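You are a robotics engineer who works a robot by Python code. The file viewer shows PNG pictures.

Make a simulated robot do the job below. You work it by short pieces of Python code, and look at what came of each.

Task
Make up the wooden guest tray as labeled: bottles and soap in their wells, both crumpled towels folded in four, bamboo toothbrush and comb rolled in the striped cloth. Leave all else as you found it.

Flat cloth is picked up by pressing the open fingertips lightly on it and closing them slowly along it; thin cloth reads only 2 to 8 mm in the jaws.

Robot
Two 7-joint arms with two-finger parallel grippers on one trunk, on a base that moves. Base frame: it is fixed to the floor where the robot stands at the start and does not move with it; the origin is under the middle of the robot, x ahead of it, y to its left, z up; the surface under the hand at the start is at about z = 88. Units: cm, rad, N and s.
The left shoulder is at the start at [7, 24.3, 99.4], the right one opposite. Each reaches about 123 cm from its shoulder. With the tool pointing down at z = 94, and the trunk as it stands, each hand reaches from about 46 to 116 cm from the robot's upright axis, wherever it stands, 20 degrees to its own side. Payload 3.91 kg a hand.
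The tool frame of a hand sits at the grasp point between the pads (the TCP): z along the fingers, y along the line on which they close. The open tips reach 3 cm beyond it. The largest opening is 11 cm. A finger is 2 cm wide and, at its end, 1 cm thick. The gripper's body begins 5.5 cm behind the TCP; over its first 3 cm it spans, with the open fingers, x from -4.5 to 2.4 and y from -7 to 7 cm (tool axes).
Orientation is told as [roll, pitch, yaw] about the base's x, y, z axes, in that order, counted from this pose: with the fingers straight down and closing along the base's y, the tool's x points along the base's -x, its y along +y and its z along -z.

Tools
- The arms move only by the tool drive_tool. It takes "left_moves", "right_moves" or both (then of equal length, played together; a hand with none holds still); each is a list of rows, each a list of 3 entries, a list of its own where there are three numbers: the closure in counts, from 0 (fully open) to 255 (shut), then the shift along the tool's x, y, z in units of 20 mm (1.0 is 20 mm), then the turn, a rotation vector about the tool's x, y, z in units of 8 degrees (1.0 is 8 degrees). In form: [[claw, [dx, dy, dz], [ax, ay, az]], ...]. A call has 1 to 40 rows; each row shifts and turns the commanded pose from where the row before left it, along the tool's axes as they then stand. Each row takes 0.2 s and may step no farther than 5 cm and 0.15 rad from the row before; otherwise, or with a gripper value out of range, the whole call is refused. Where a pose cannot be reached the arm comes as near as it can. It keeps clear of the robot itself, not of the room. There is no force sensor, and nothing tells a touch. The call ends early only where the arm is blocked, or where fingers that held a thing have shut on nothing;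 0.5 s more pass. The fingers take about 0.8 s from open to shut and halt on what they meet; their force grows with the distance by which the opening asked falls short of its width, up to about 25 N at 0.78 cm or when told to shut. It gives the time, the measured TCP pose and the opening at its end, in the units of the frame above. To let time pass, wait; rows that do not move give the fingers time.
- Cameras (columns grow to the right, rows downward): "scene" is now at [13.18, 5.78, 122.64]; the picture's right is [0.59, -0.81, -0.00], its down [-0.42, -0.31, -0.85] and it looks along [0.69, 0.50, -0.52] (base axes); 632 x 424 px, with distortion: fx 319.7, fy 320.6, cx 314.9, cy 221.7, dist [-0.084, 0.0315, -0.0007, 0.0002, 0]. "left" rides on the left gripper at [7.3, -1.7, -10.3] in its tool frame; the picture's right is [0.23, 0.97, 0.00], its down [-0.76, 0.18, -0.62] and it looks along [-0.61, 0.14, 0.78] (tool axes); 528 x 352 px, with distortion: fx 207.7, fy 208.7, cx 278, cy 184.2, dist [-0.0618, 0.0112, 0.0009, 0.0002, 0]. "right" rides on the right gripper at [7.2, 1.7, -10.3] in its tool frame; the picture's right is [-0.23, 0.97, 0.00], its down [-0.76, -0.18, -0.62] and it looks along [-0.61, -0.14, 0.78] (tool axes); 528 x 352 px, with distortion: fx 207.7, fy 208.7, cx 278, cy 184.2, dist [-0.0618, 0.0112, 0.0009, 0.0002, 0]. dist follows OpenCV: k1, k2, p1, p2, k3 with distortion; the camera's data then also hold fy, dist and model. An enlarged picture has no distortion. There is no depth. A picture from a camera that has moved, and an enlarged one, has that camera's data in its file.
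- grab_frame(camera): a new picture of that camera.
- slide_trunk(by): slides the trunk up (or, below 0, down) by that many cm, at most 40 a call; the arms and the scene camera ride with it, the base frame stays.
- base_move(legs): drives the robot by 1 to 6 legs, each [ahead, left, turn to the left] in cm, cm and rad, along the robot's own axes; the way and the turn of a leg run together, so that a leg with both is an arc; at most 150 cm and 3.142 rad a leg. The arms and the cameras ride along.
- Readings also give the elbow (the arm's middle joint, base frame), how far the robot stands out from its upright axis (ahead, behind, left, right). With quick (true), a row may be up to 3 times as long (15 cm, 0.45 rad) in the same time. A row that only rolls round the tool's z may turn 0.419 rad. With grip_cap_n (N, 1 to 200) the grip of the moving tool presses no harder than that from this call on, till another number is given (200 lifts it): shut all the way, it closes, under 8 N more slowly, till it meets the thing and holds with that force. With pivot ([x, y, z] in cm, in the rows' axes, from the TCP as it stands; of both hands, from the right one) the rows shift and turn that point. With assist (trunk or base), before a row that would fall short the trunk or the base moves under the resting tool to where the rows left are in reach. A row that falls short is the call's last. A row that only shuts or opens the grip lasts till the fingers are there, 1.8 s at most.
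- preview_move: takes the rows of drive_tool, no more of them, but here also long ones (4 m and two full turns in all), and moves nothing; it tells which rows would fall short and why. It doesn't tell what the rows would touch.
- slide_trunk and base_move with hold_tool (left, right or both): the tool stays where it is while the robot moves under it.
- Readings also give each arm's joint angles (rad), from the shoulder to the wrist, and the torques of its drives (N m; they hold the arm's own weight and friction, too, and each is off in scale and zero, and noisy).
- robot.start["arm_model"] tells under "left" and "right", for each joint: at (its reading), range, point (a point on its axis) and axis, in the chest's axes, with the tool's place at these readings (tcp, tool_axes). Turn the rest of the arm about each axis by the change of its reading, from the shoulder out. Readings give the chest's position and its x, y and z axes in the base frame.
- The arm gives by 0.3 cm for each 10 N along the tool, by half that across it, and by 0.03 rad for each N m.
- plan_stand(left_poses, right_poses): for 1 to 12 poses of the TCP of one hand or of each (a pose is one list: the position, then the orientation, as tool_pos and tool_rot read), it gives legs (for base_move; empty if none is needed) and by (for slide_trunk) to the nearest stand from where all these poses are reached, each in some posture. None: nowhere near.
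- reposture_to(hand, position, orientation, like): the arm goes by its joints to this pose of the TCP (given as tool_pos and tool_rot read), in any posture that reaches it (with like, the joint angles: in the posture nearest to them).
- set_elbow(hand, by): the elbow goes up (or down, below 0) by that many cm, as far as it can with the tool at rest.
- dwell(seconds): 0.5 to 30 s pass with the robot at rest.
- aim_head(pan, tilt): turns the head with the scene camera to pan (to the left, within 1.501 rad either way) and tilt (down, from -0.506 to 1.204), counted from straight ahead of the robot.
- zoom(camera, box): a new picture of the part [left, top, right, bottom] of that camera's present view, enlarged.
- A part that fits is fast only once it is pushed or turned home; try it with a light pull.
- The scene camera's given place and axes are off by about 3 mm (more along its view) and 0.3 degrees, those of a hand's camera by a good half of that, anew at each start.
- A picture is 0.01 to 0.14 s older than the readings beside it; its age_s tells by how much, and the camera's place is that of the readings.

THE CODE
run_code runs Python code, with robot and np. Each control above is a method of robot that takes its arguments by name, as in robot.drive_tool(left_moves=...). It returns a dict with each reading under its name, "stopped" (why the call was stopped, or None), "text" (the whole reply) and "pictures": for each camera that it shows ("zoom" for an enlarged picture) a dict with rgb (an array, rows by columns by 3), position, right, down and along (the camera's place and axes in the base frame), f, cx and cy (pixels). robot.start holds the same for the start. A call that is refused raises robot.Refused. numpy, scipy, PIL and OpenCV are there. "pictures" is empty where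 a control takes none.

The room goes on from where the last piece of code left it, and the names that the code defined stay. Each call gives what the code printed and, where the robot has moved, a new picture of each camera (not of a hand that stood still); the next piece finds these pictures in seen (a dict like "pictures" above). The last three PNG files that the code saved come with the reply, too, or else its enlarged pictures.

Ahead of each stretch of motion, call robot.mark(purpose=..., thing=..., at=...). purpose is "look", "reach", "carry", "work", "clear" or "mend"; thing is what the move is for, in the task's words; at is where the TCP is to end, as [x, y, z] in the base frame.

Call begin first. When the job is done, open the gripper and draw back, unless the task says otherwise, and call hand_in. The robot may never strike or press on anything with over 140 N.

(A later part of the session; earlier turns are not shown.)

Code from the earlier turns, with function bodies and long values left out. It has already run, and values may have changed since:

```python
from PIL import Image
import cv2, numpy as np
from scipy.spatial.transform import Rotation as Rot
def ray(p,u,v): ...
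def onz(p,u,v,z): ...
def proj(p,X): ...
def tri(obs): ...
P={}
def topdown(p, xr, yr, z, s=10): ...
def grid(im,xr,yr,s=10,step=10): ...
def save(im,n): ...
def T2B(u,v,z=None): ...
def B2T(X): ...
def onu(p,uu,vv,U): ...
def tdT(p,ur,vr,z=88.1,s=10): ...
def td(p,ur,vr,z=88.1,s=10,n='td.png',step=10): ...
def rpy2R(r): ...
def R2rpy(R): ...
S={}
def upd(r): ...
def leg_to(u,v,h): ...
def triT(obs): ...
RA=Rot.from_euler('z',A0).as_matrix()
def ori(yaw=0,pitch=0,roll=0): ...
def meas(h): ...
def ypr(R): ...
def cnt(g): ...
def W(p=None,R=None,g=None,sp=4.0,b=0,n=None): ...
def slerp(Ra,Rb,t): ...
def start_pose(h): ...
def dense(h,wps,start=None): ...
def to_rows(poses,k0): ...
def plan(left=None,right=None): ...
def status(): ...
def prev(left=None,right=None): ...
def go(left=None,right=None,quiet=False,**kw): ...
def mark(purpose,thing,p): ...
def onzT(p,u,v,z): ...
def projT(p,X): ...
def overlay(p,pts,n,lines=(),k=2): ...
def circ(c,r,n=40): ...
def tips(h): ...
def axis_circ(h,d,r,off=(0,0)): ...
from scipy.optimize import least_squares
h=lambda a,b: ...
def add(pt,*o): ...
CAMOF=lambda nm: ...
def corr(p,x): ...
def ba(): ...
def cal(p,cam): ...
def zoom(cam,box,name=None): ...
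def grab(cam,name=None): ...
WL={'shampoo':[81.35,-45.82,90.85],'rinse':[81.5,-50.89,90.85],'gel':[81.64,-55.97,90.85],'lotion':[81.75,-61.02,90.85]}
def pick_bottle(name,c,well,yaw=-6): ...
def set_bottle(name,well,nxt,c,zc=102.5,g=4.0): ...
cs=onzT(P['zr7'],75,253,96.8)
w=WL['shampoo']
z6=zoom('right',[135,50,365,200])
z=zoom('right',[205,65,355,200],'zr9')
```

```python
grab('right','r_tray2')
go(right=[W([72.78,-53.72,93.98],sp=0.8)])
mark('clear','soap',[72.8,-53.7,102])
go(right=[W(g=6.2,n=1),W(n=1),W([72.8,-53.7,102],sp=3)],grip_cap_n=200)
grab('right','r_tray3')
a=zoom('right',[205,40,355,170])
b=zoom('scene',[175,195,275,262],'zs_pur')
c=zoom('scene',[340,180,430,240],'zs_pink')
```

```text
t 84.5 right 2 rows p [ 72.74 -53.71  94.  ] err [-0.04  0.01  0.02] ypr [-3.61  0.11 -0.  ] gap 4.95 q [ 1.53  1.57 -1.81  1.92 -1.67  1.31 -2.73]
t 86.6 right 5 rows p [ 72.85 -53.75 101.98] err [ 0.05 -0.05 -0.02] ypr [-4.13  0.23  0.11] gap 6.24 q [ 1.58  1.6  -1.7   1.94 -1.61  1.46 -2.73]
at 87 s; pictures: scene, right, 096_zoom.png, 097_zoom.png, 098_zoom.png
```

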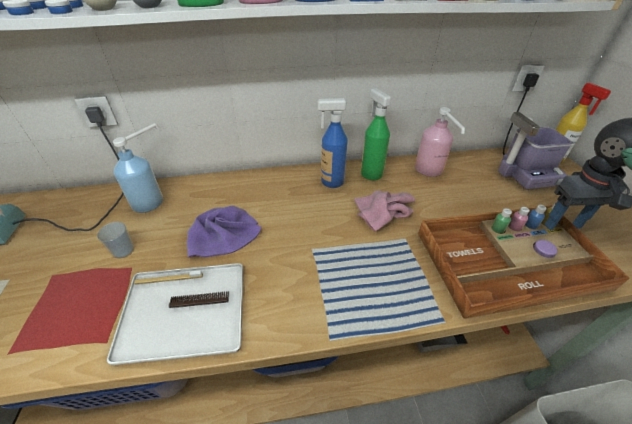

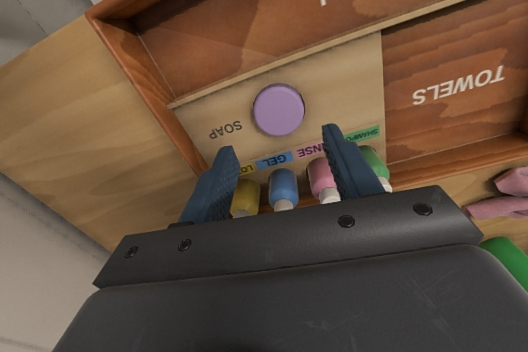

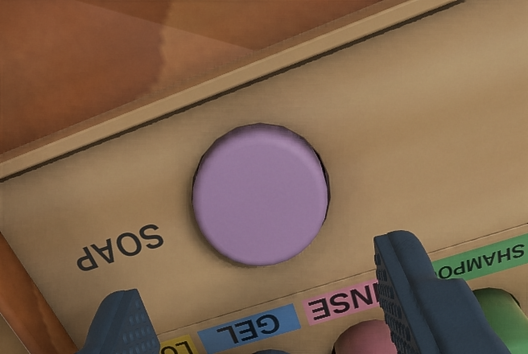

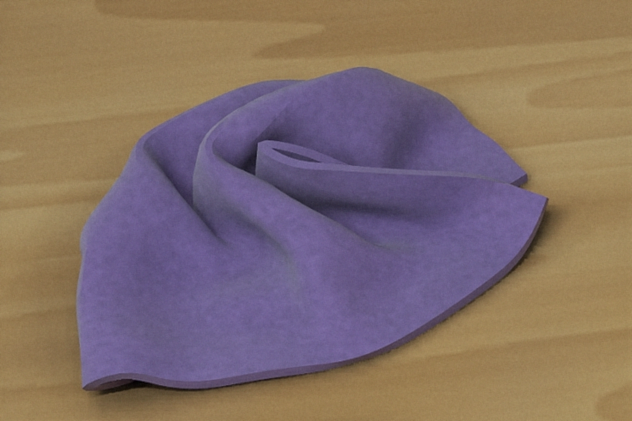

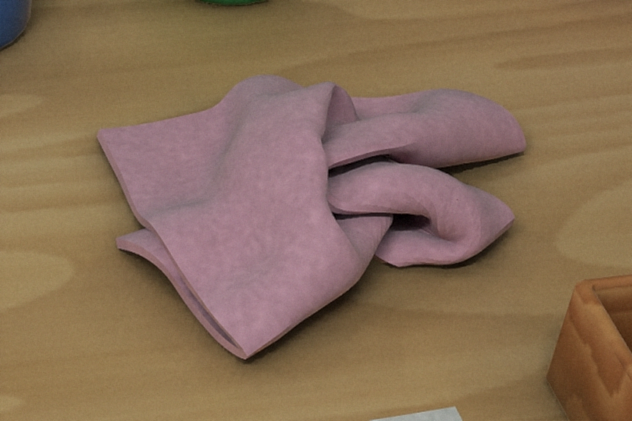

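```python
a=zoom('left',[45,70,135,140],'zl_pur')
Image.fromarray(a['rgb']).save('a.png')
i1=grid(tdT(cal(P['r2'],'right'),(80,112),(12,48),89,16),(80,112),(12,48),16,4)
i2=grid(tdT(P['zs_pur'],(80,112),(12,48),89,16),(80,112),(12,48),16,4)
save(np.hstack([i1,i2]),'b.png')
i1=grid(tdT(P['r_tray3'],(56,92),(-68,-22),88.6,12),(56,92),(-68,-22),12,4)
i2=grid(tdT(P['r_tray1'],(56,92),(-68,-22),88.6,12),(56,92),(-68,-22),12,4)
save(np.hstack([i1,i2]),'c.png')
```

```text
at 87 s; pictures: a.png, b.png, c.png
```

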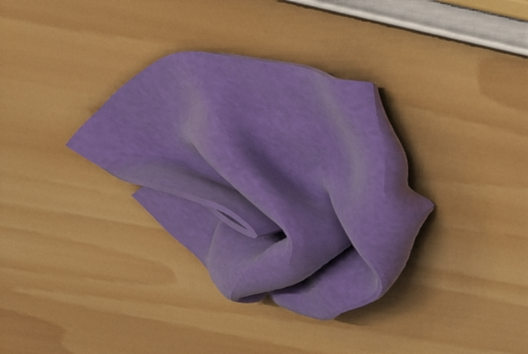

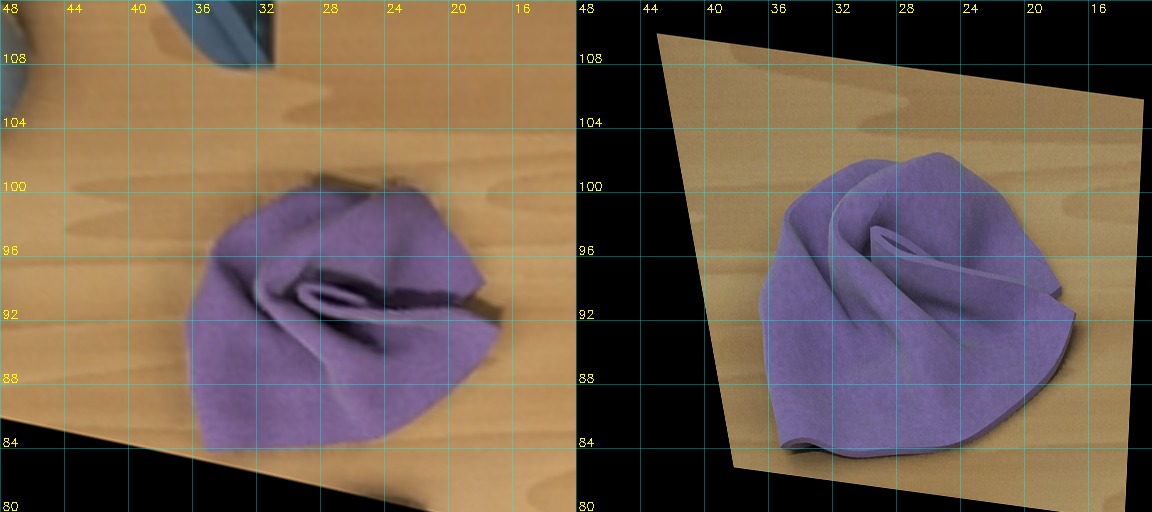

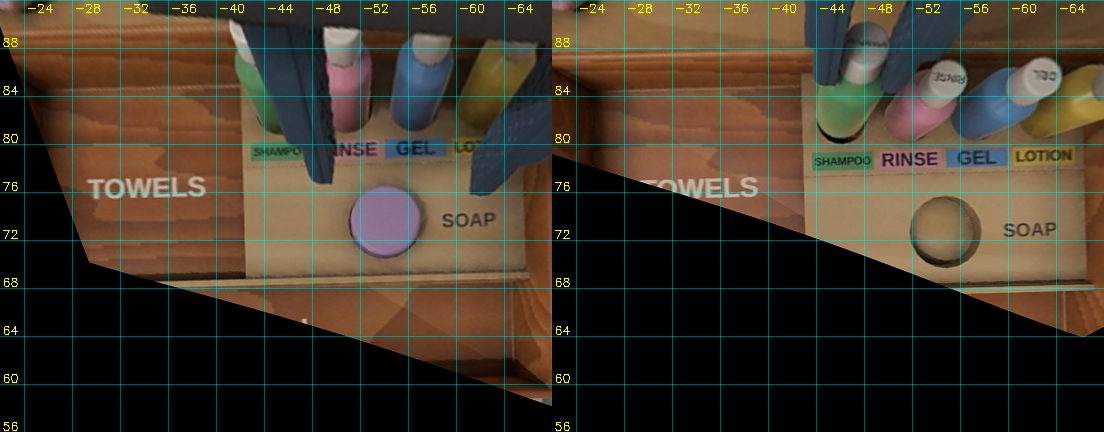

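```python
zs3=cal(P['zs3'],'scene')
print('A',triT([(P['zs_pur'],547,199),(P['zl_pur'],67,146),(zs3,*h(1040,262))]))
print('B',triT([(P['zs_pur'],527,175),(P['zl_pur'],133,193),(zs3,*h(1013,231))]))
print('loop',triT([(P['zs_pur'],259,142),(P['zl_pur'],253,238)]))
print('fold',triT([(P['zs_pur'],82,387),(P['zl_pur'],374,83),(zs3,*h(418,514))]))
s2=cal(P['s2'],'scene');r2=cal(P['r2'],'right');l2=cal(P['l2'],'left');s0=cal(P['s0'],'scene');su=cal(P['s_up'],'scene')
print('nozzle tip',triT([(s2,157,124),(r2,448,174),(su,198,241)]))
print('pump top',triT([(s2,120,140),(r2,497,138),(su,163,246)]))
print('cup top',triT([(s2,112,232),(su,125,311)]))
print('spray head L',triT([(s2,319,102),(su,333,227)]))
print('spray base',onzT(s2,334,187,88),'green base',onzT(s2,373,180,88),'pump base',onzT(s2,147,211,88))
# edge AB and AC of the top flap by epipolar matching
def curve3d(p1,c1,p2,c2,n=9):
    def dens(c,m): 
        c=np.array(c,float); s=np.r_[0,np.cumsum(np.linalg.norm(np.diff(c,axis=0),axis=1))]; t=np.linspace(0,s[-1],m); return np.stack([np.interp(t,s,c[:,0]),np.interp(t,s,c[:,1])],1)
    out=[]
    for a in dens(c1,n):
        best=min((tri([(p1,*a),(p2,*b)]) for b in dens(c2,120)),key=lambda r:r[1][0]); out.append(np.r_[B2T(best[0]),best[1][0]])
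    return np.array(out)
print(curve3d(P['zs_pur'],[(547,199),(500,181),(430,174),(360,168),(300,165),(270,155)],P['zl_pur'],[(67,146),(120,178),(170,196),(210,210),(250,237)]))
print(curve3d(P['zs_pur'],[(547,199),(520,250),(450,305),(380,346),(300,368)],P['zl_pur'],[(67,146),(110,100),(160,60),(190,52),(260,57)]))
```

```text
A (array([91.49, 16.74, 89.91]), [0.04, 0.03, 0.02])
B (array([94.68, 17.76, 88.35]), [0.03, 0.06, 0.03])
loop (array([93.49, 28.34, 92.94]), [0.11, 0.11])
fold (array([84.11, 35.21, 89.01]), [0.03, 0.04, 0.05])
nozzle tip (array([115.11,  43.48, 109.2 ]), [0.27, 0.47, 0.38])
pump top (array([108.84,  51.91, 108.51]), [0.34, 0.18, 0.26])
cup top (array([89.47, 53.16, 94.64]), [0.12, 0.12])
spray head L (array([111.55,  -0.98, 114.24]), [0.05, 0.05])
spray base [108.3   -5.59  88.  ] green base [110.36 -18.78  88.  ] pump base [104.33  50.58  88.  ]
[[95.12 17.07 86.38  0.  ]
 [92.3  18.12 90.01  0.  ]
 [91.19 19.34 91.66  0.  ]
 [93.14 21.05 90.26  0.  ]
 [93.28 22.52 90.49  0.  ]
 [93.36 23.97 90.78  0.  ]
 [92.9  25.25 91.63  0.09]
 [92.15 26.41 92.77  0.22]
 [91.54 27.49 94.    0.18]]
[[91.47 16.74 89.85  0.02]
 [90.31 17.61 89.07  0.01]
 [89.12 18.7  88.66  0.01]
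 [88.   19.99 88.55  0.01]
 [86.95 21.28 88.43  0.  ]
 [85.93 22.61 88.52  0.02]
 [85.18 23.96 88.45  0.  ]
 [84.65 25.39 88.65  0.01]
 [84.48 26.9  88.44  0.  ]]
at 87 s; pictures: none, as the robot has not moved
```

```python
wl_=[W([90.7,19,110],ori(90),4.6,sp=4.8,b=6),W([90.7,19,98],sp=2.5)]
prev(left=wl_+[W([90.7,19,92]),W([88,22,100],ori(60)),W([88,40,100],ori(-90)),W([88,36,122]),W([104,36,96])])
mark('reach','purple towel corner',[90.7,19,92])
go(left=wl_)
z=zoom('left',[190,50,370,200],'zl10')
def fingers(pos,R,g):
    L=[]
    for s in(-1,1):
        L.append(np.array([np.array(pos)+R@np.array([x,s*(g/2+y),3]) for x,y in[(-1,0),(1,0),(1,1),(-1,1),(-1,0)]]))
    return L
overlay(z,[[91.49,16.74,89.91],[94.68,17.76,88.35]],'a.png',fingers([90.7,19,91.9],ori(90),4.6))
```

```text
59 left hand would fall short: row 9, 10, 11, 12, 13, 14, 30 (row 9: joint 1, 2 at its end (1 is at the shoulder); short by 5.2 cm and 0.0 rad; another posture of the arm reaches the last pose; with assist the robot looks for a place from which the rows are in reach)
t 90.9 left 20 rows p [ 89.97  20.84 110.02] err [-0.73  1.84 12.02] ypr [89.38  0.11 -0.  ] gap 4.68 q [-1.15  2.54  1.07  1.88  1.84 -1.23  2.72]
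at 91 s; pictures: scene, left, a.png
```

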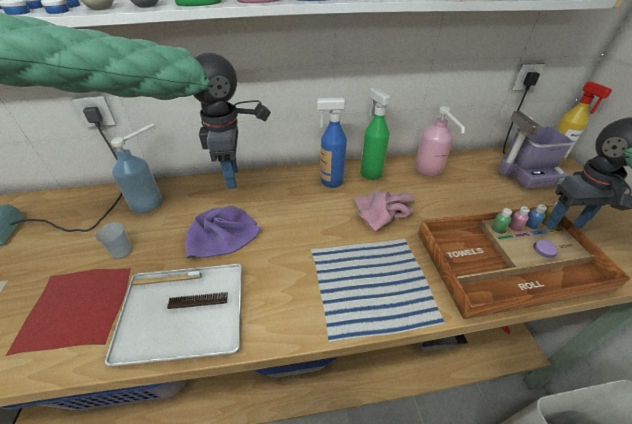

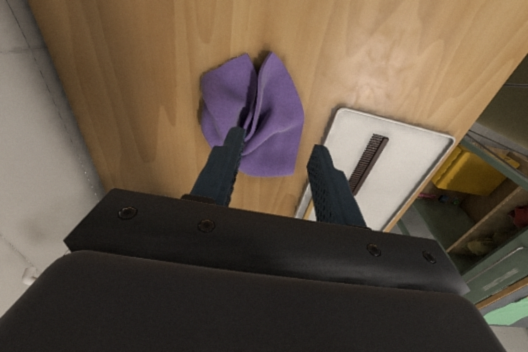

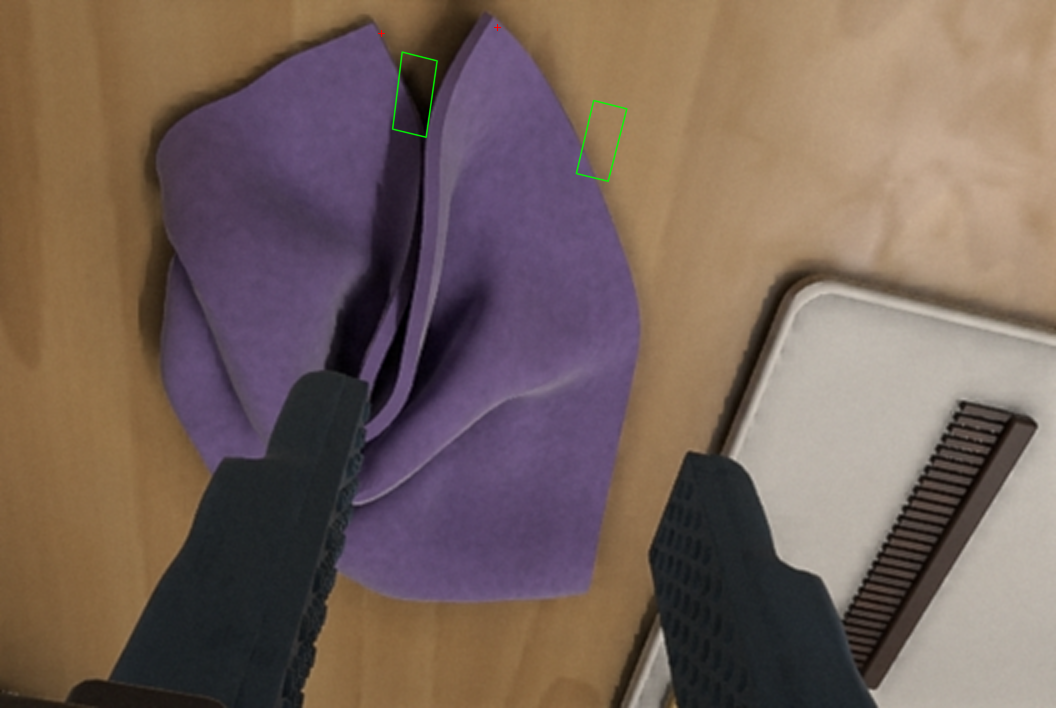

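```python
AM=robot.start['arm_model']
def fk(hand,q,full=False):
    m=AM[hand]; Rr=np.eye(3); t=np.zeros(3); pts=[]
    for i in range(7):
        pt=np.array(m['point'][i]); ax=np.array(m['axis'][i]); ax=ax/np.linalg.norm(ax)
        pts.append(Rr@pt+t)
        Ri=Rot.from_rotvec(ax*(q[i]-m['at'][i])).as_matrix(); t=t+Rr@(pt-Ri@pt); Rr=Rr@Ri
    C=np.array(S['chest axes']).T; c=np.array(S['chest position'])
    f=lambda x: B2T(C@x+c)
    p=f(Rr@np.array(m['tcp'])+t); R=RA.T@C@Rr@np.array(m['tool_axes']).T
    U,_,V=np.linalg.svd(R);R=U@V
    return (p,R,[f(x) for x in pts]) if full else (p,R)
for hd in('left','right'): print(fk(hd,S[hd+'_joint angles'])[0],meas(hd)[0],ypr(fk(hd,S[hd+'_joint angles'])[1]))
def ik(hand,p,R,q0,w=0.02,elbz=None):
    rg=np.array(AM[hand]['range'])
    def res(q):
        a,b,pts=fk(hand,q,True); r=list(a-p)+list(30*Rot.from_matrix(b.T@R).as_rotvec())+list(w*(q-q0))
        if elbz is not None: r.append(0.05*(pts[3][2]-elbz))
        return r
    s=least_squares(res,np.clip(q0,rg[:,0]+.02,rg[:,1]-.02),bounds=(rg[:,0]+.01,rg[:,1]-.01))
    return s.x,np.linalg.norm(s.fun[:6])
status()
q0=np.array(S['left_joint angles'])
sol=[]
for g in ([1.7,.5,1.8,1.9,1.55,-1.4,2.7],[1.7,.5,-1.8,1.9,1.55,-1.4,2.7],[1.7,.5,1.8,1.9,-1.55,1.4,-.4],[1.7,.5,-1.8,1.9,-1.55,1.4,-.4],[1.7,.5,1.8,1.9,1.55,1.4,-.4],[1.7,.5,-1.8,1.9,-1.55,-1.4,2.7]):
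    q,e=ik('left',np.array([88,20,104.]),ori(90),np.array(g),w=0.1); print(q,round(e,2),fk('left',q,True)[2][3]); sol.append(q)
```

```text
[ 89.39  20.55 110.64] [ 89.97  20.84 110.02] [89.47 -0.14 -0.4 ]
[ 72.22 -54.04 102.22] [ 72.77 -53.78 101.98] [-4.16 -0.2   0.36]
left p [ 89.97  20.84 110.02] ypr [89.38  0.11 -0.  ] gap 4.68 q [-1.15  2.54  1.07  1.88  1.84 -1.23  2.72] elb [ 66.87  63.37 145.  ]
right p [ 72.77 -53.78 101.98] ypr [-4.13  0.11  0.11] gap 6.24 q [ 1.58  1.61 -1.69  1.96 -1.62  1.46 -2.73] elb [ 23.89 -66.48 127.  ]
[ 2.18 -0.39  2.56  2.04  1.64  1.08  2.99] 25.58 [ 66.9   16.05 153.85]
[ 1.69  0.66 -1.8   1.91  1.61 -1.38  2.81] 0.0 [ 68.62  65.24 132.14]
[ 2.12 -0.39  2.56  1.65 -2.04 -1.22  0.74] 20.67 [ 68.35  16.05 151.29]
[ 1.69  0.66 -1.81  1.91 -1.53  1.38 -0.33] 0.0 [ 68.62  65.2  132.4 ]
[ 2.18 -0.39  2.56  2.04  1.64  1.08  2.99] 25.58 [ 66.9   16.05 153.85]
[ 2.07  0.49 -2.31  1.91 -1.25  0.99 -0.4 ] 0.0 [ 68.04  57.7  149.21]
at 91 s; pictures: none, as the robot has not moved
```

```python
def seg_dist(p,a,b):
    t=np.clip((p-a)@(b-a)/max((b-a)@(b-a),1e-9),0,1); return np.linalg.norm(p-a-t*(b-a))
def try_re(pa,pb,ya=90,yb=90):
    qa,e=ik('left',np.array(pa,float),ori(ya),q0,w=0.1,elbz=140) if pa is not None else (q0,0)
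    qb,e2=ik('left',np.array(pb,float),ori(yb),np.array([1.69,.66,-1.8,1.91,1.61,-1.38,2.5]),w=0.1,elbz=135)
    path=np.array([fk('left',qa+(qb-qa)*t)[0] for t in np.linspace(0,1,21)])
    print(pa,pb,'qa',qa,'qb',qb,round(e,1),round(e2,1),'dev',round(max(seg_dist(p,path[0],path[-1]) for p in path),1),'min',path.min(0),'max',path.max(0))
try_re(None,[88,20,106])
try_re([75,45,114],[88,20,108])
try_re([70,50,114],[80,35,110])
try_re([66,56,114],[80,35,110])
try_re([62,62,114],[85,25,108])
try_re([66,56,114],[66,56,114])
try_re(None,[66,56,114])
```

```text
None [88, 20, 106] qa [-1.15  2.54  1.07  1.88  1.84 -1.23  2.72] qb [ 1.75  0.65 -1.85  1.91  1.66 -1.36  2.81] 0 0.0 dev 56.5 min [77.7  20.   98.63] max [ 92.16  75.91 121.4 ]
[75, 45, 114] [88, 20, 108] qa [-0.95  1.96  0.97  2.23  1.75 -1.42  2.55] qb [ 1.75  0.66 -1.8   1.91  1.67 -1.4   2.8 ] 0.0 0.0 dev 17.6 min [ 72.78  20.   101.36] max [ 88.    61.63 114.38]
[70, 50, 114] [80, 35, 110] qa [-0.64  1.85  0.66  2.31  1.74 -1.42  2.48] qb [ 1.82  0.99 -1.84  2.14  1.66 -1.44  2.71] 0.0 0.0 dev 8.0 min [ 68.72  35.   106.07] max [ 80.    57.04 114.  ]
[66, 56, 114] [80, 35, 110] qa [-0.03  1.79  0.04  2.34  1.74 -1.42  2.35] qb [ 1.82  0.99 -1.84  2.14  1.66 -1.44  2.71] 0.0 0.0 dev 5.7 min [ 66.    35.   106.67] max [ 80.    56.95 114.  ]
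[62, 62, 114] [85, 25, 108] qa [-1.14  1.43  1.3   2.35  1.64 -1.72  2.24] qb [ 1.77  0.77 -1.82  2.01  1.65 -1.4   2.79] 0.0 0.0 dev 9.3 min [ 62.02  23.68 102.53] max [ 85.    62.79 114.01]
[66, 56, 114] [66, 56, 114] qa [-0.03  1.79  0.04  2.34  1.74 -1.42  2.35] qb [ 2.66  1.53 -2.56  2.34  1.67 -1.62  2.37] 0.0 0.0 dev 4.5 min [ 63.61  55.68 111.76] max [ 66.02  59.59 114.03]
None [66, 56, 114] qa [-1.15  2.54  1.07  1.88  1.84 -1.23  2.72] qb [ 2.66  1.53 -2.56  2.34  1.67 -1.62  2.37] 0 0.0 dev 27.2 min [ 60.43  20.55 110.64] max [ 90.67  80.42 131.64]
at 91 s; pictures: none, as the robot has not moved
```

```python
def ok(left=None,right=None,verbose=True):
    out,rows,N=plan(left,right)
    if N>40:
        k=int(np.ceil(N/40)); rows={h_:to_rows(out[h_][::-1][::k][::-1],start_pose(h_)) for h_ in out}
    r=robot.preview_move(**{h_+'_moves':rows[h_] for h_ in rows})
    good='every row is in reach' in r['text']
    if not good or verbose: print(N,r['text'])
    return good
def safe(left=None,right=None,**kw):
    if not ok(left,right,False): raise RuntimeError('not in reach')
    return go(left,right,**kw)
mark('mend','left arm posture for the purple towel',[80,35,112])
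safe(left=[W([70,50,115],ori(90),sp=4.8)])
r=upd(robot.reposture_to(hand='left',position=[float(x) for x in T2B(80,35,112)],orientation=[float(x) for x in R2rpy(RA@ori(90))],like=[1.8,0.99,-1.82,2.14,1.66,-1.46,2.71]))
print(r['stopped']);status()
ok(left=[W([90.7,19,104],ori(90),4.6,sp=4.8,b=6),W([90.7,19,92]),W([88,22,100],ori(60)),W([88,40,100],ori(-90)),W([88,36,122]),W([104,36,96])])
```

```text
t 93.7 left 8 rows p [ 69.84  49.99 115.01] err [-0.16 -0.01  0.01] ypr [89.84 -0.11  0.  ] gap 4.68 q [-0.59  1.86  0.65  2.32  1.77 -1.43  2.49]
None
left p [ 80.05  34.96 111.97] ypr [89.78  0.17  0.17] gap 4.68 q [ 1.79  1.   -1.75  2.15  1.68 -1.51  2.72] elb [ 55.59  79.28 133.9 ]
right p [ 72.82 -53.8  101.93] ypr [-4.13  0.23  0.11] gap 6.24 q [ 1.59  1.61 -1.7   1.95 -1.61  1.46 -2.73] elb [ 23.99 -66.5  126.9 ]
45 every row is in reach
at 104 s; pictures: scene, left
```

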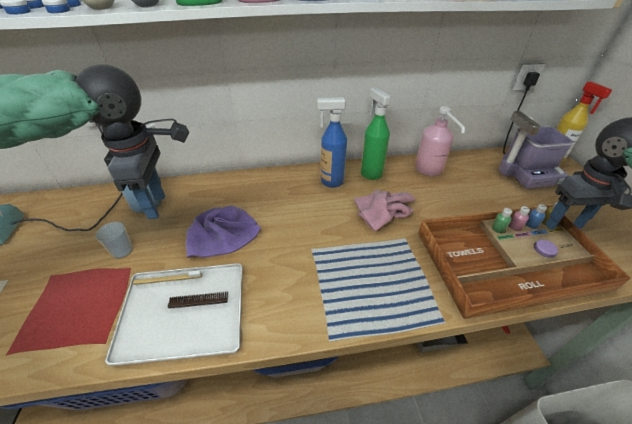

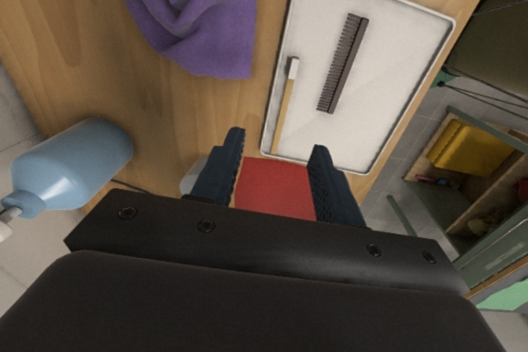

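```python
mark('reach','purple towel corner',[90.8,18.7,91.7])
safe(left=[W([90.8,18.7,104],ori(90),4.6,sp=4.5,b=5),W([90.8,18.7,96],sp=2.5)])
z=zoom('left',[205,70,355,200],'zl11')
overlay(z,[[91.49,16.74,89.91],[94.68,17.76,88.35]],'a.png',fingers([90.8,18.7,91.6],ori(90),4.6))
z=zoom('scene',[205,180,305,270],'zs11')
overlay(z,[[91.49,16.74,89.91],[94.68,17.76,88.35]]+tips('left'),'b.png',fingers([90.8,18.7,91.6],ori(90),4.6),k=1)
```

```text
t 106.4 left 8 rows p [90.89 18.84 96.02] err [0.09 0.14 0.02] ypr [90.36 -0.4  -0.11] gap 4.68 q [ 1.59  0.61 -1.82  1.82  1.52 -1.34  2.81]
at 106 s; pictures: scene, left, a.png, b.png
```

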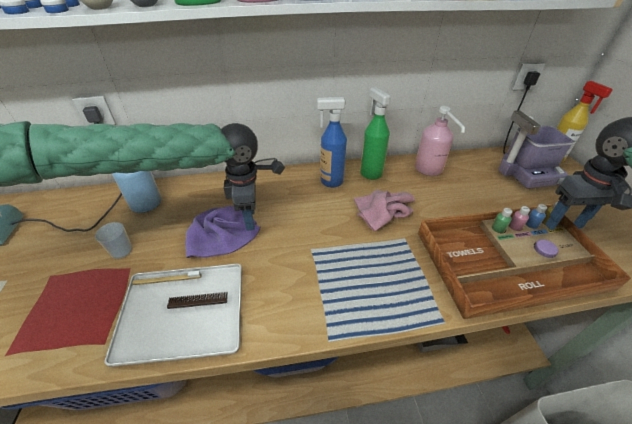

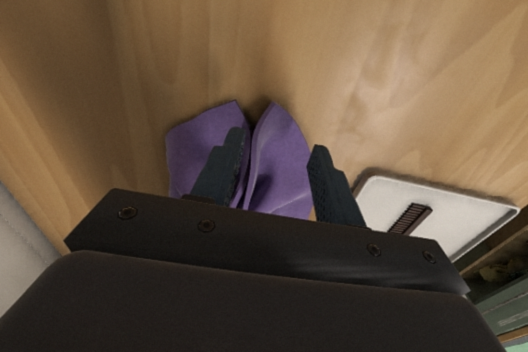

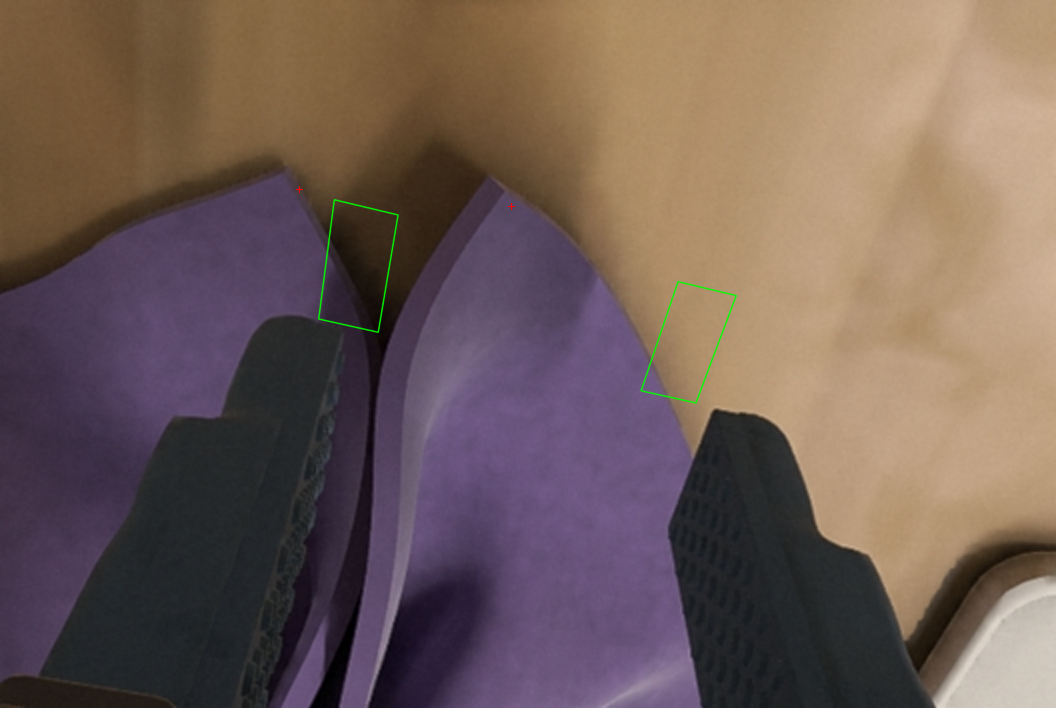

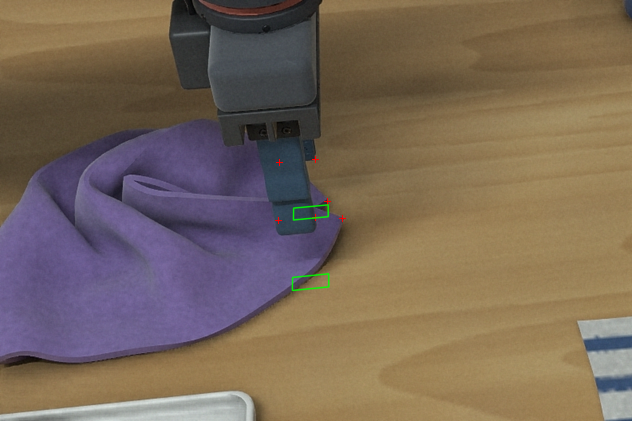

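```python
go(left=[W([90.8,18.5,91.65],ori(90),sp=1.8),W(g=0,n=6),W(n=2)])
z=zoom('left',[205,70,355,200],'zl12');Image.fromarray(z['rgb']).save('a.png')
z=zoom('scene',[185,190,285,270],'zs12');Image.fromarray(z['rgb']).save('b.png')
```

```text
t 110.7 left 11 rows p [90.84 18.54 91.66] err [0.04 0.04 0.01] ypr [89.84 -0.11  0.11] gap 0.3 q [ 1.54  0.59 -1.84  1.79  1.48 -1.29  2.8 ]
at 111 s; pictures: scene, left, a.png, b.png
```

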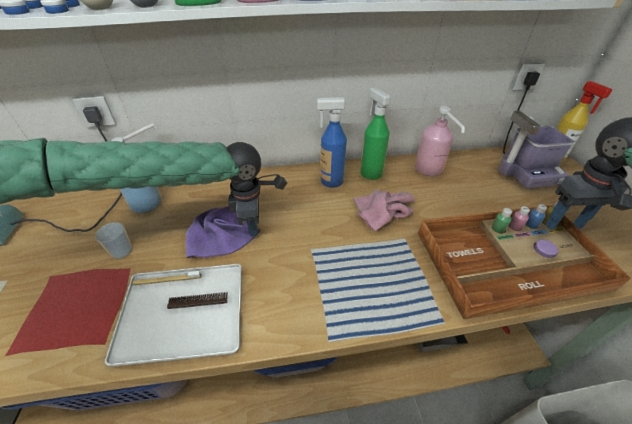

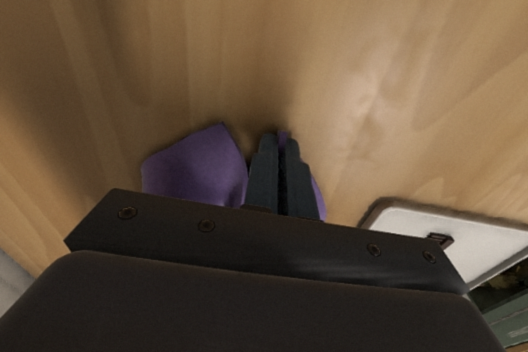

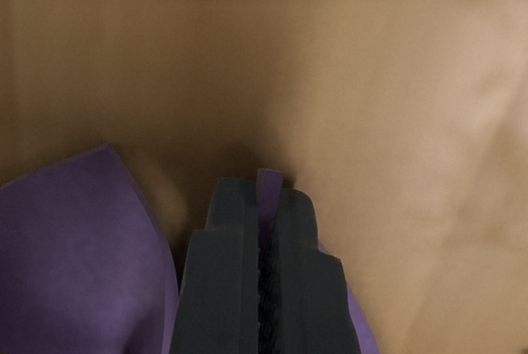

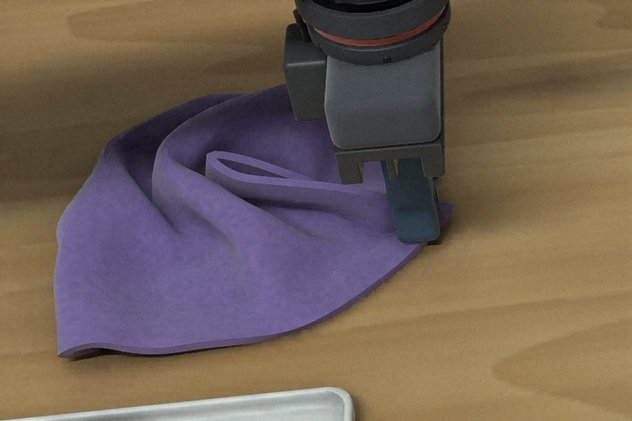

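```python
wp=[]
for a,rad,zz in [(30,9,95.5),(60,8.5,98),(90,8,99),(120,8.5,99),(150,9,98.5),(180,10,98)]:
    t=np.radians(a); wp.append(W([92-rad*np.sin(t),28-rad*np.cos(t),zz],ori(90-a),sp=2.5))
mark('work','purple towel',wp[-1]['p'])
safe(left=wp)
z=zoom('scene',[150,170,290,275],'zs13');Image.fromarray(z['rgb']).save('b.png')
```

```text
t 116.8 left 25 rows p [91.94 38.04 97.81] err [-0.06  0.04 -0.19] ypr [-89.95  -0.17   0.  ] gap 0.3 q [ 1.66  0.9  -1.88  1.85  1.56 -1.32 -0.61]
at 117 s; pictures: scene, left, b.png
```

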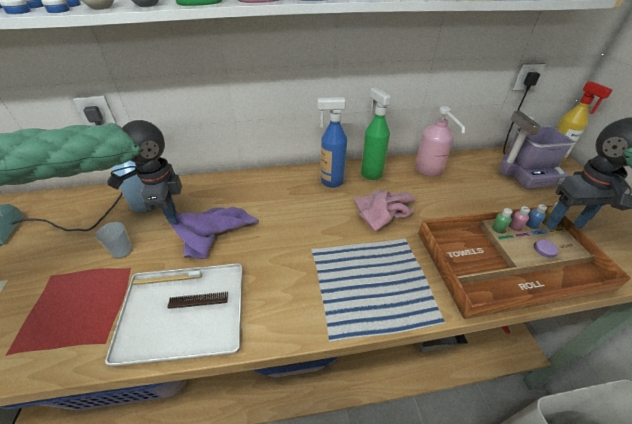

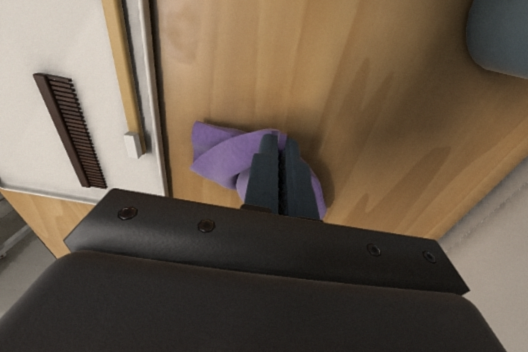

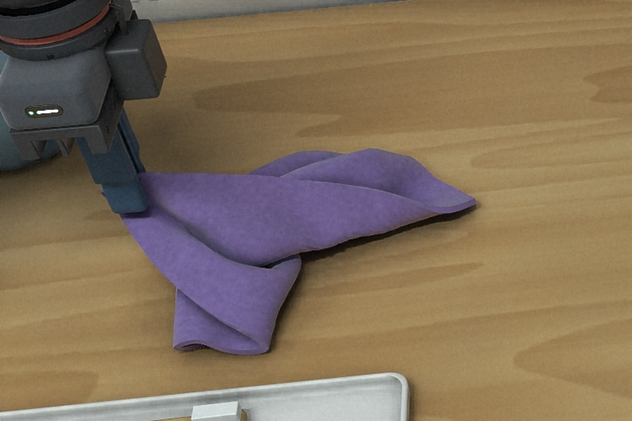

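```python
B=onzT(P['zs13'],476,201,88.6);print(B)
mark('reach','purple towel second corner',[B[0]+.5,B[1]+2,91])
safe(right=[W([75,-48,106],ori(-12),sp=4,b=4),W([B[0]+.3,B[1]+2,103],ori(-90),5.0,sp=4.8,b=4),W([B[0]+.3,B[1]+2,96.5],sp=2.5)])
z=zoom('right',[195,50,385,200],'zr14')
overlay(z,[B],'a.png',fingers([B[0]+.3,B[1]+2,91],ori(-90),5.0))
z=zoom('scene',[190,185,290,255],'zs14');Image.fromarray(z['rgb']).save('b.png')
```

```text
[95.47 17.3  88.6 ]
t 122.0 right 20 rows p [95.48 19.43 96.54] err [-0.28  0.13  0.04] ypr [-89.73   0.     0.29] gap 5.04 q [ 1.49  0.33 -1.67  1.57 -1.66  1.44 -0.33]
at 122 s; pictures: scene, right, a.png, b.png
```

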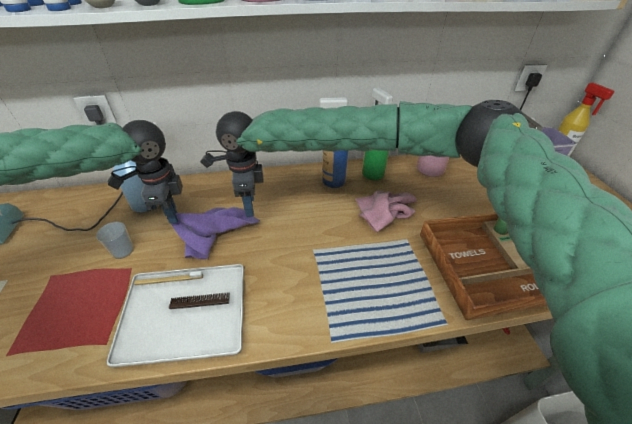

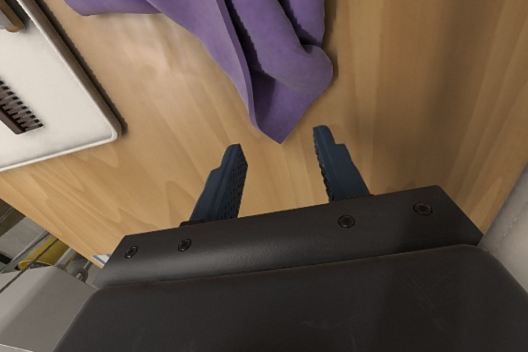

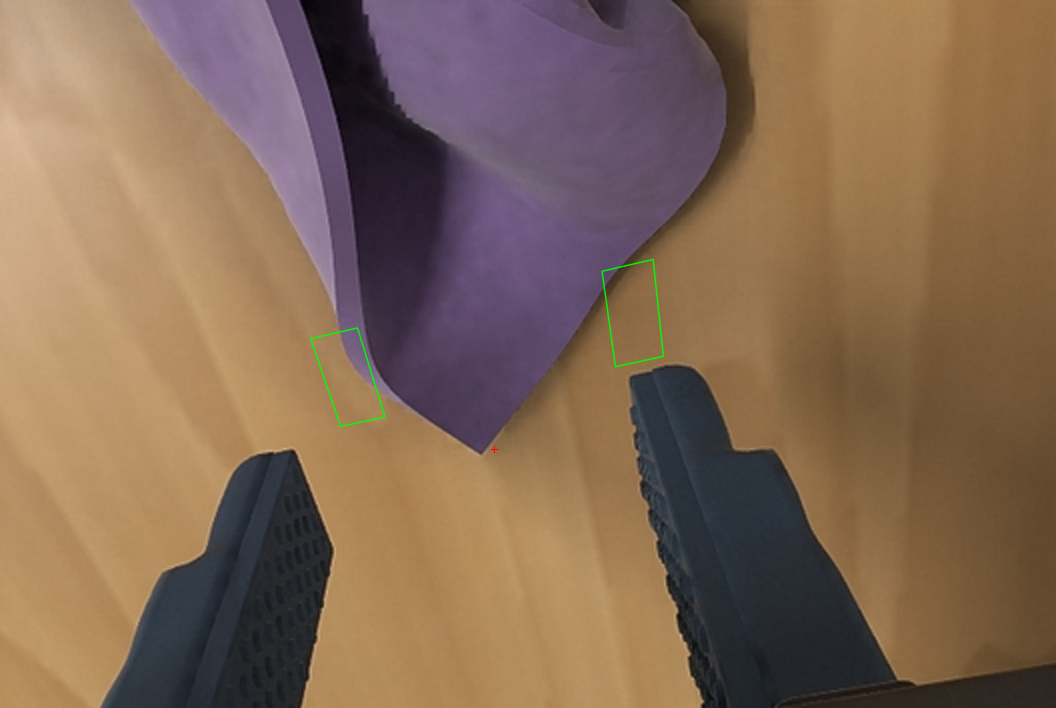

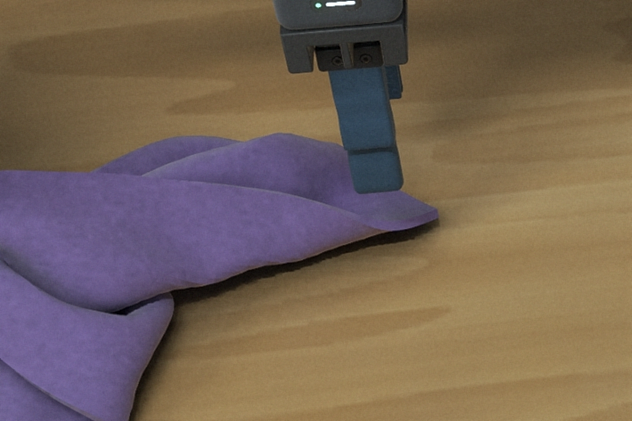

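```python
print(triT([(P['zr14'],*h(481,453)),(P['zs14'],438,208)]),triT([(P['zr14'],*h(362,360)),(P['zs14'],390,230)]))
go(right=[W([95.2,19.1,93.5],ori(-90),6.0,sp=2),W([95.2,19.1,91.1],sp=1.2)])
print(S['right_joint torques'])
go(right=[W(g=0,n=8),W(n=2)])
z=zoom('right',[205,60,355,200],'zr15');Image.fromarray(z['rgb']).save('a.png')
z=zoom('scene',[190,185,290,255],'zs15');Image.fromarray(z['rgb']).save('b.png')
```

```text
(array([95.24, 17.44, 89.07]), [0.08, 0.08]) (array([93.55, 19.8 , 89.41]), [0.34, 0.34])
t 123.2 right 4 rows p [95.21 19.09 91.22] err [ 0.01 -0.01  0.12] ypr [-90.24  -0.23   0.23] gap 5.94 q [ 1.44  0.32 -1.7   1.55 -1.71  1.39 -0.32]
[45.17, 2.26, 13.44, -1.7, -0.06, 0.11, 0.5]
t 126.0 right 10 rows p [95.22 19.09 91.24] err [0.01 0.01 0.02] ypr [-89.95  -0.17   0.23] gap 0.33 q [ 1.44  0.32 -1.7   1.55 -1.71  1.4  -0.33]
at 126 s; pictures: scene, right, a.png, b.png
```

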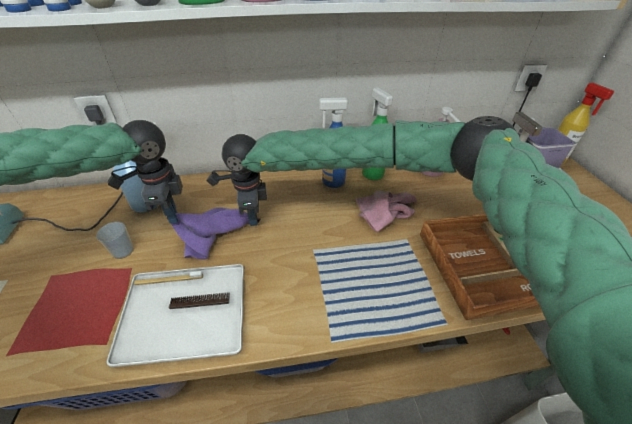

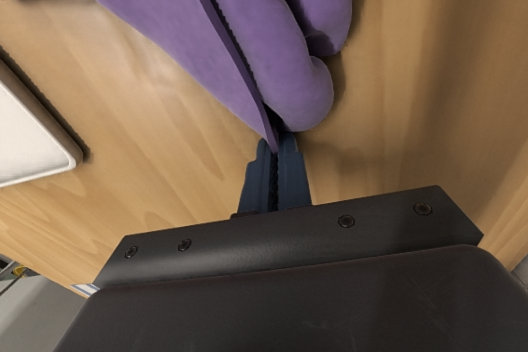

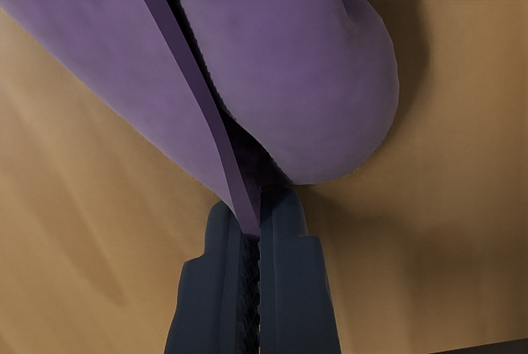

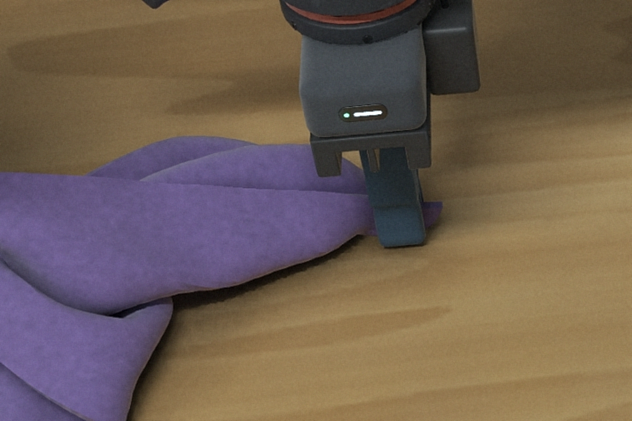

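```python
mark('work','purple towel',[90,22,119])
safe(left=[W([92,36,103],n=4,b=3),W([90,32.3,119],n=6)],right=[W([93,15.7,101],n=4,b=3),W([90,11.7,119],n=6)])
z=zoom('scene',[140,60,340,270],'zs16');Image.fromarray(z['rgb']).save('b.png')
```

```text
t 129.2 left 10 rows p [ 89.92  32.02 119.1 ] err [-0.08 -0.28  0.1 ] ypr [-89.95  -0.29   0.  ] gap 0.3 q [ 1.89  0.84 -1.76  1.91  1.78 -1.54 -0.51]
t 129.2 right 10 rows p [ 90.01  11.53 118.96] err [ 0.01 -0.17 -0.04] ypr [-89.95  -0.29   0.11] gap 0.3 q [ 1.71  0.5  -1.53  1.79 -1.44  1.65 -0.28]
at 129 s; pictures: scene, right, left, b.png
```

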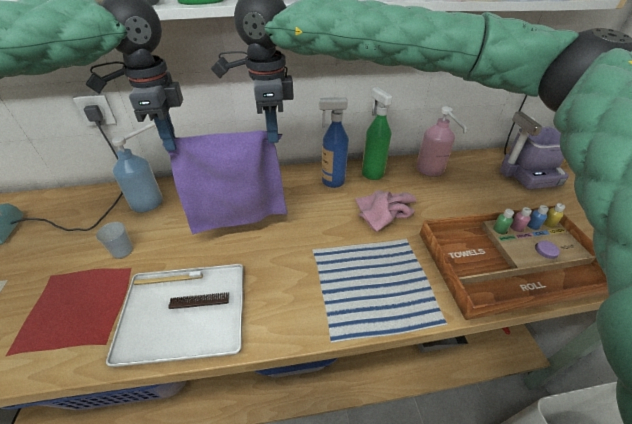

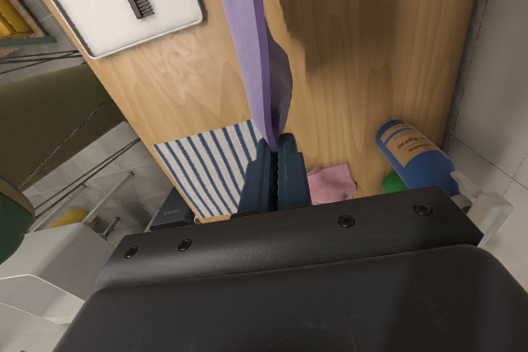

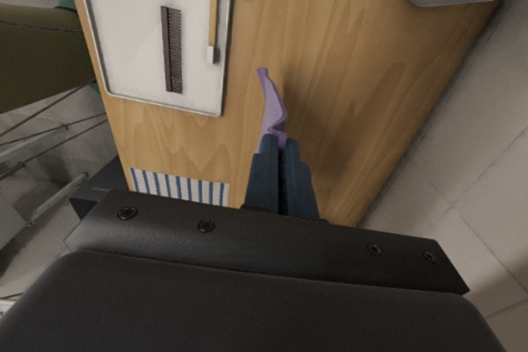

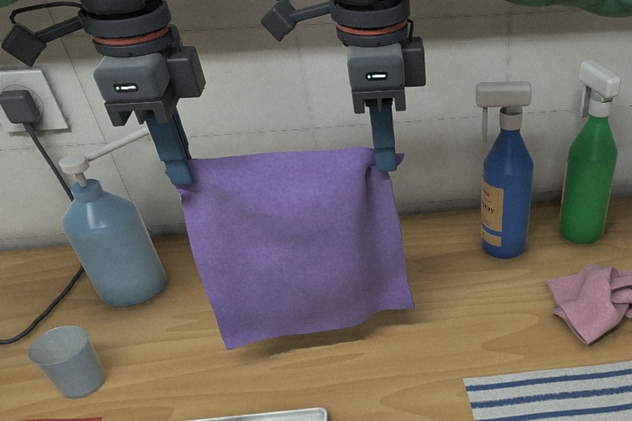

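```python
def onuT(p,uu,vv,U): return onu(p,uu,vv,U)
for uv in [(227,349),(414,308),(404,154),(166,165),(280,154),(320,332)]: print(uv,onuT(P['zs16'],*uv,90))
gl=grab('left');gr=grab('right')
print(triT([(P['zs16'],227,349),(gl,262,68)]))
z=zoom('scene',[150,115,300,170],'zs16b');Image.fromarray(z['rgb']).save('b.png')
```

```text
(227, 349) [90.   34.25 91.13]
(414, 308) [90.    9.76 95.37]
(404, 154) [ 90.     9.58 117.09]
(166, 165) [ 90.    33.39 117.55]
(280, 154) [ 90.    22.11 117.97]
(320, 332) [90.   22.13 92.64]
(array([87.22, 33.18, 93.83]), [0.01, 0.01])
at 132 s; pictures: b.png
```

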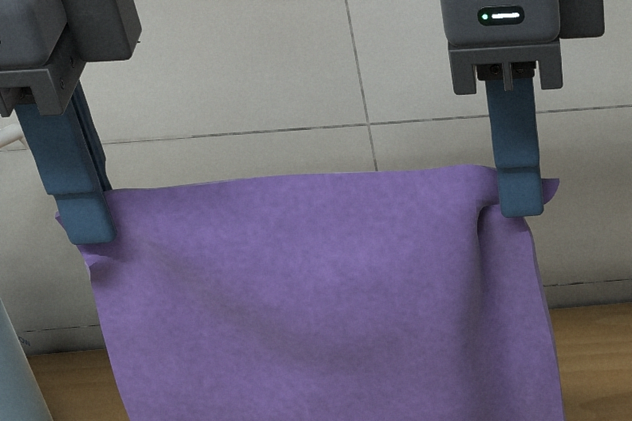

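```python
def both(pts,vl,vr,Rl=None,Rr=None):
    L=[W([u,vl,z],Rl,n=n,b=b) for u,z,n,b in pts]; Rr_=[W([u,vr,z],Rr,n=n,b=b) for u,z,n,b in pts]; return dict(left=L,right=Rr_)
mark('work','purple towel',[104.5,22,99.5])
safe(**both([(86.5,114.2,4,1.5),(89,111.5,3,1),(94,108.7,4,1),(104.5,99.5,8,0)],32.2,11.4))
z=zoom('scene',[160,140,310,275],'zs17');Image.fromarray(z['rgb']).save('b.png')
td(z,(80,108),(4,40),88.3,16,'a.png',2)
```

```text
t 136.6 left 19 rows p [104.65  32.27  99.45] err [ 0.15  0.07 -0.05] ypr [-89.95  -0.4    0.29] gap 0.3 q [ 1.65  0.67 -1.84  1.53  1.63 -1.34 -0.72]
t 136.6 right 19 rows p [104.53  11.55  99.33] err [ 0.03  0.15 -0.17] ypr [-89.95  -0.29   0.11] gap 0.3 q [ 1.52  0.37 -1.64  1.41 -1.62  1.47 -0.54]
at 137 s; pictures: scene, right, left, b.png, a.png
```

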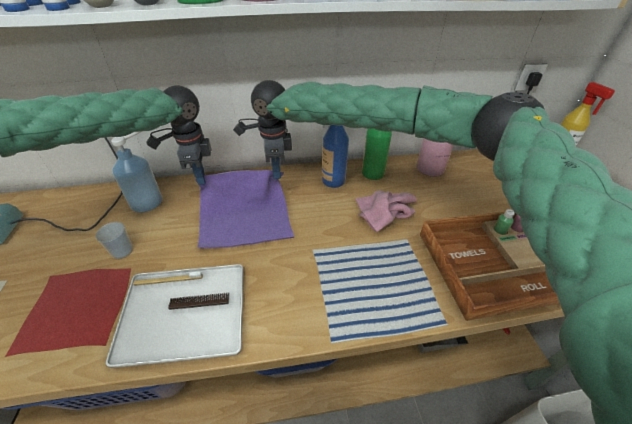

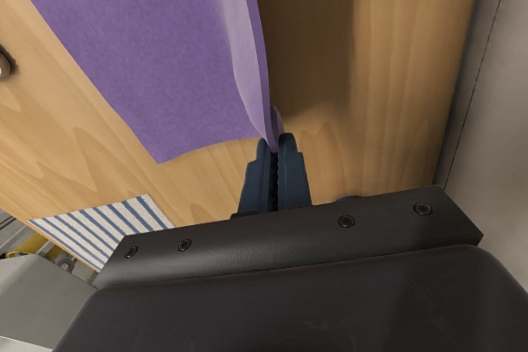

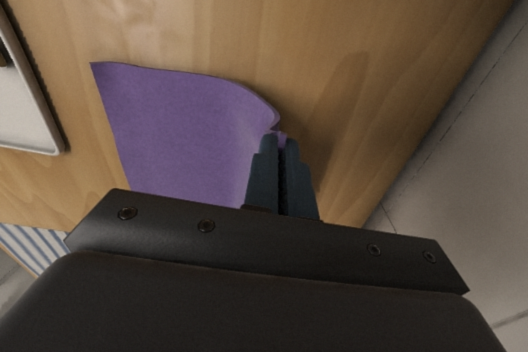

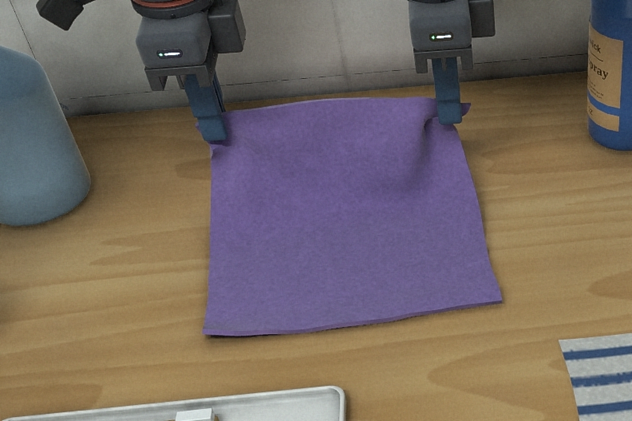

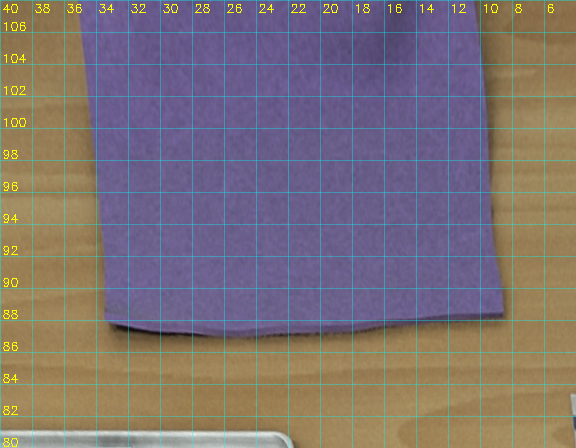

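```python
def tilt(R,pitch=0,roll=0): return Rot.from_euler('xy',np.radians([roll,pitch])).as_matrix()@R
def WT(tip,R,**k): return W(np.array(tip,float)-3*R[:,2],R,**k)
def foldpath(v0,v1,uend,u0=104.5):
    d=uend-89.8
    pts=[(100+d*.3,98,-4,4),(95+d*.6,96.7,-12,4),(91.3+d,92.8,-20,4),(89.8+d,89.5,-25,3)]
    return [WT([u,v0+(v1-v0)*(i+1)/4,z],tilt(ori(-90),pt),n=n,b=1.5 if i<3 else 0) for i,(u,z,pt,n) in enumerate(pts)]
mark('work','purple towel',[89,22,92])
safe(left=foldpath(32.2,32.0,89.5),right=foldpath(11.5,10.9,90.2))
z=zoom('scene',[165,175,315,275],'zs18');Image.fromarray(z['rgb']).save('b.png')
z=zoom('right',[150,0,390,200],'zr18');Image.fromarray(z['rgb']).save('a.png')
```

```text
t 140.1 left 15 rows p [88.2  31.94 92.32] err [-0.03 -0.06  0.1 ] ypr [-90.07  -0.11  24.69] gap 0.3 q [ 1.58  0.88 -1.95  2.09  0.93 -1.14 -0.15]
t 140.1 right 15 rows p [88.95 10.92 92.33] err [0.01 0.02 0.11] ypr [-89.95   0.17  24.52] gap 0.3 q [ 1.46  0.53 -1.79  1.97 -2.21  1.32 -0.01]
at 140 s; pictures: scene, right, left, b.png, a.png
```

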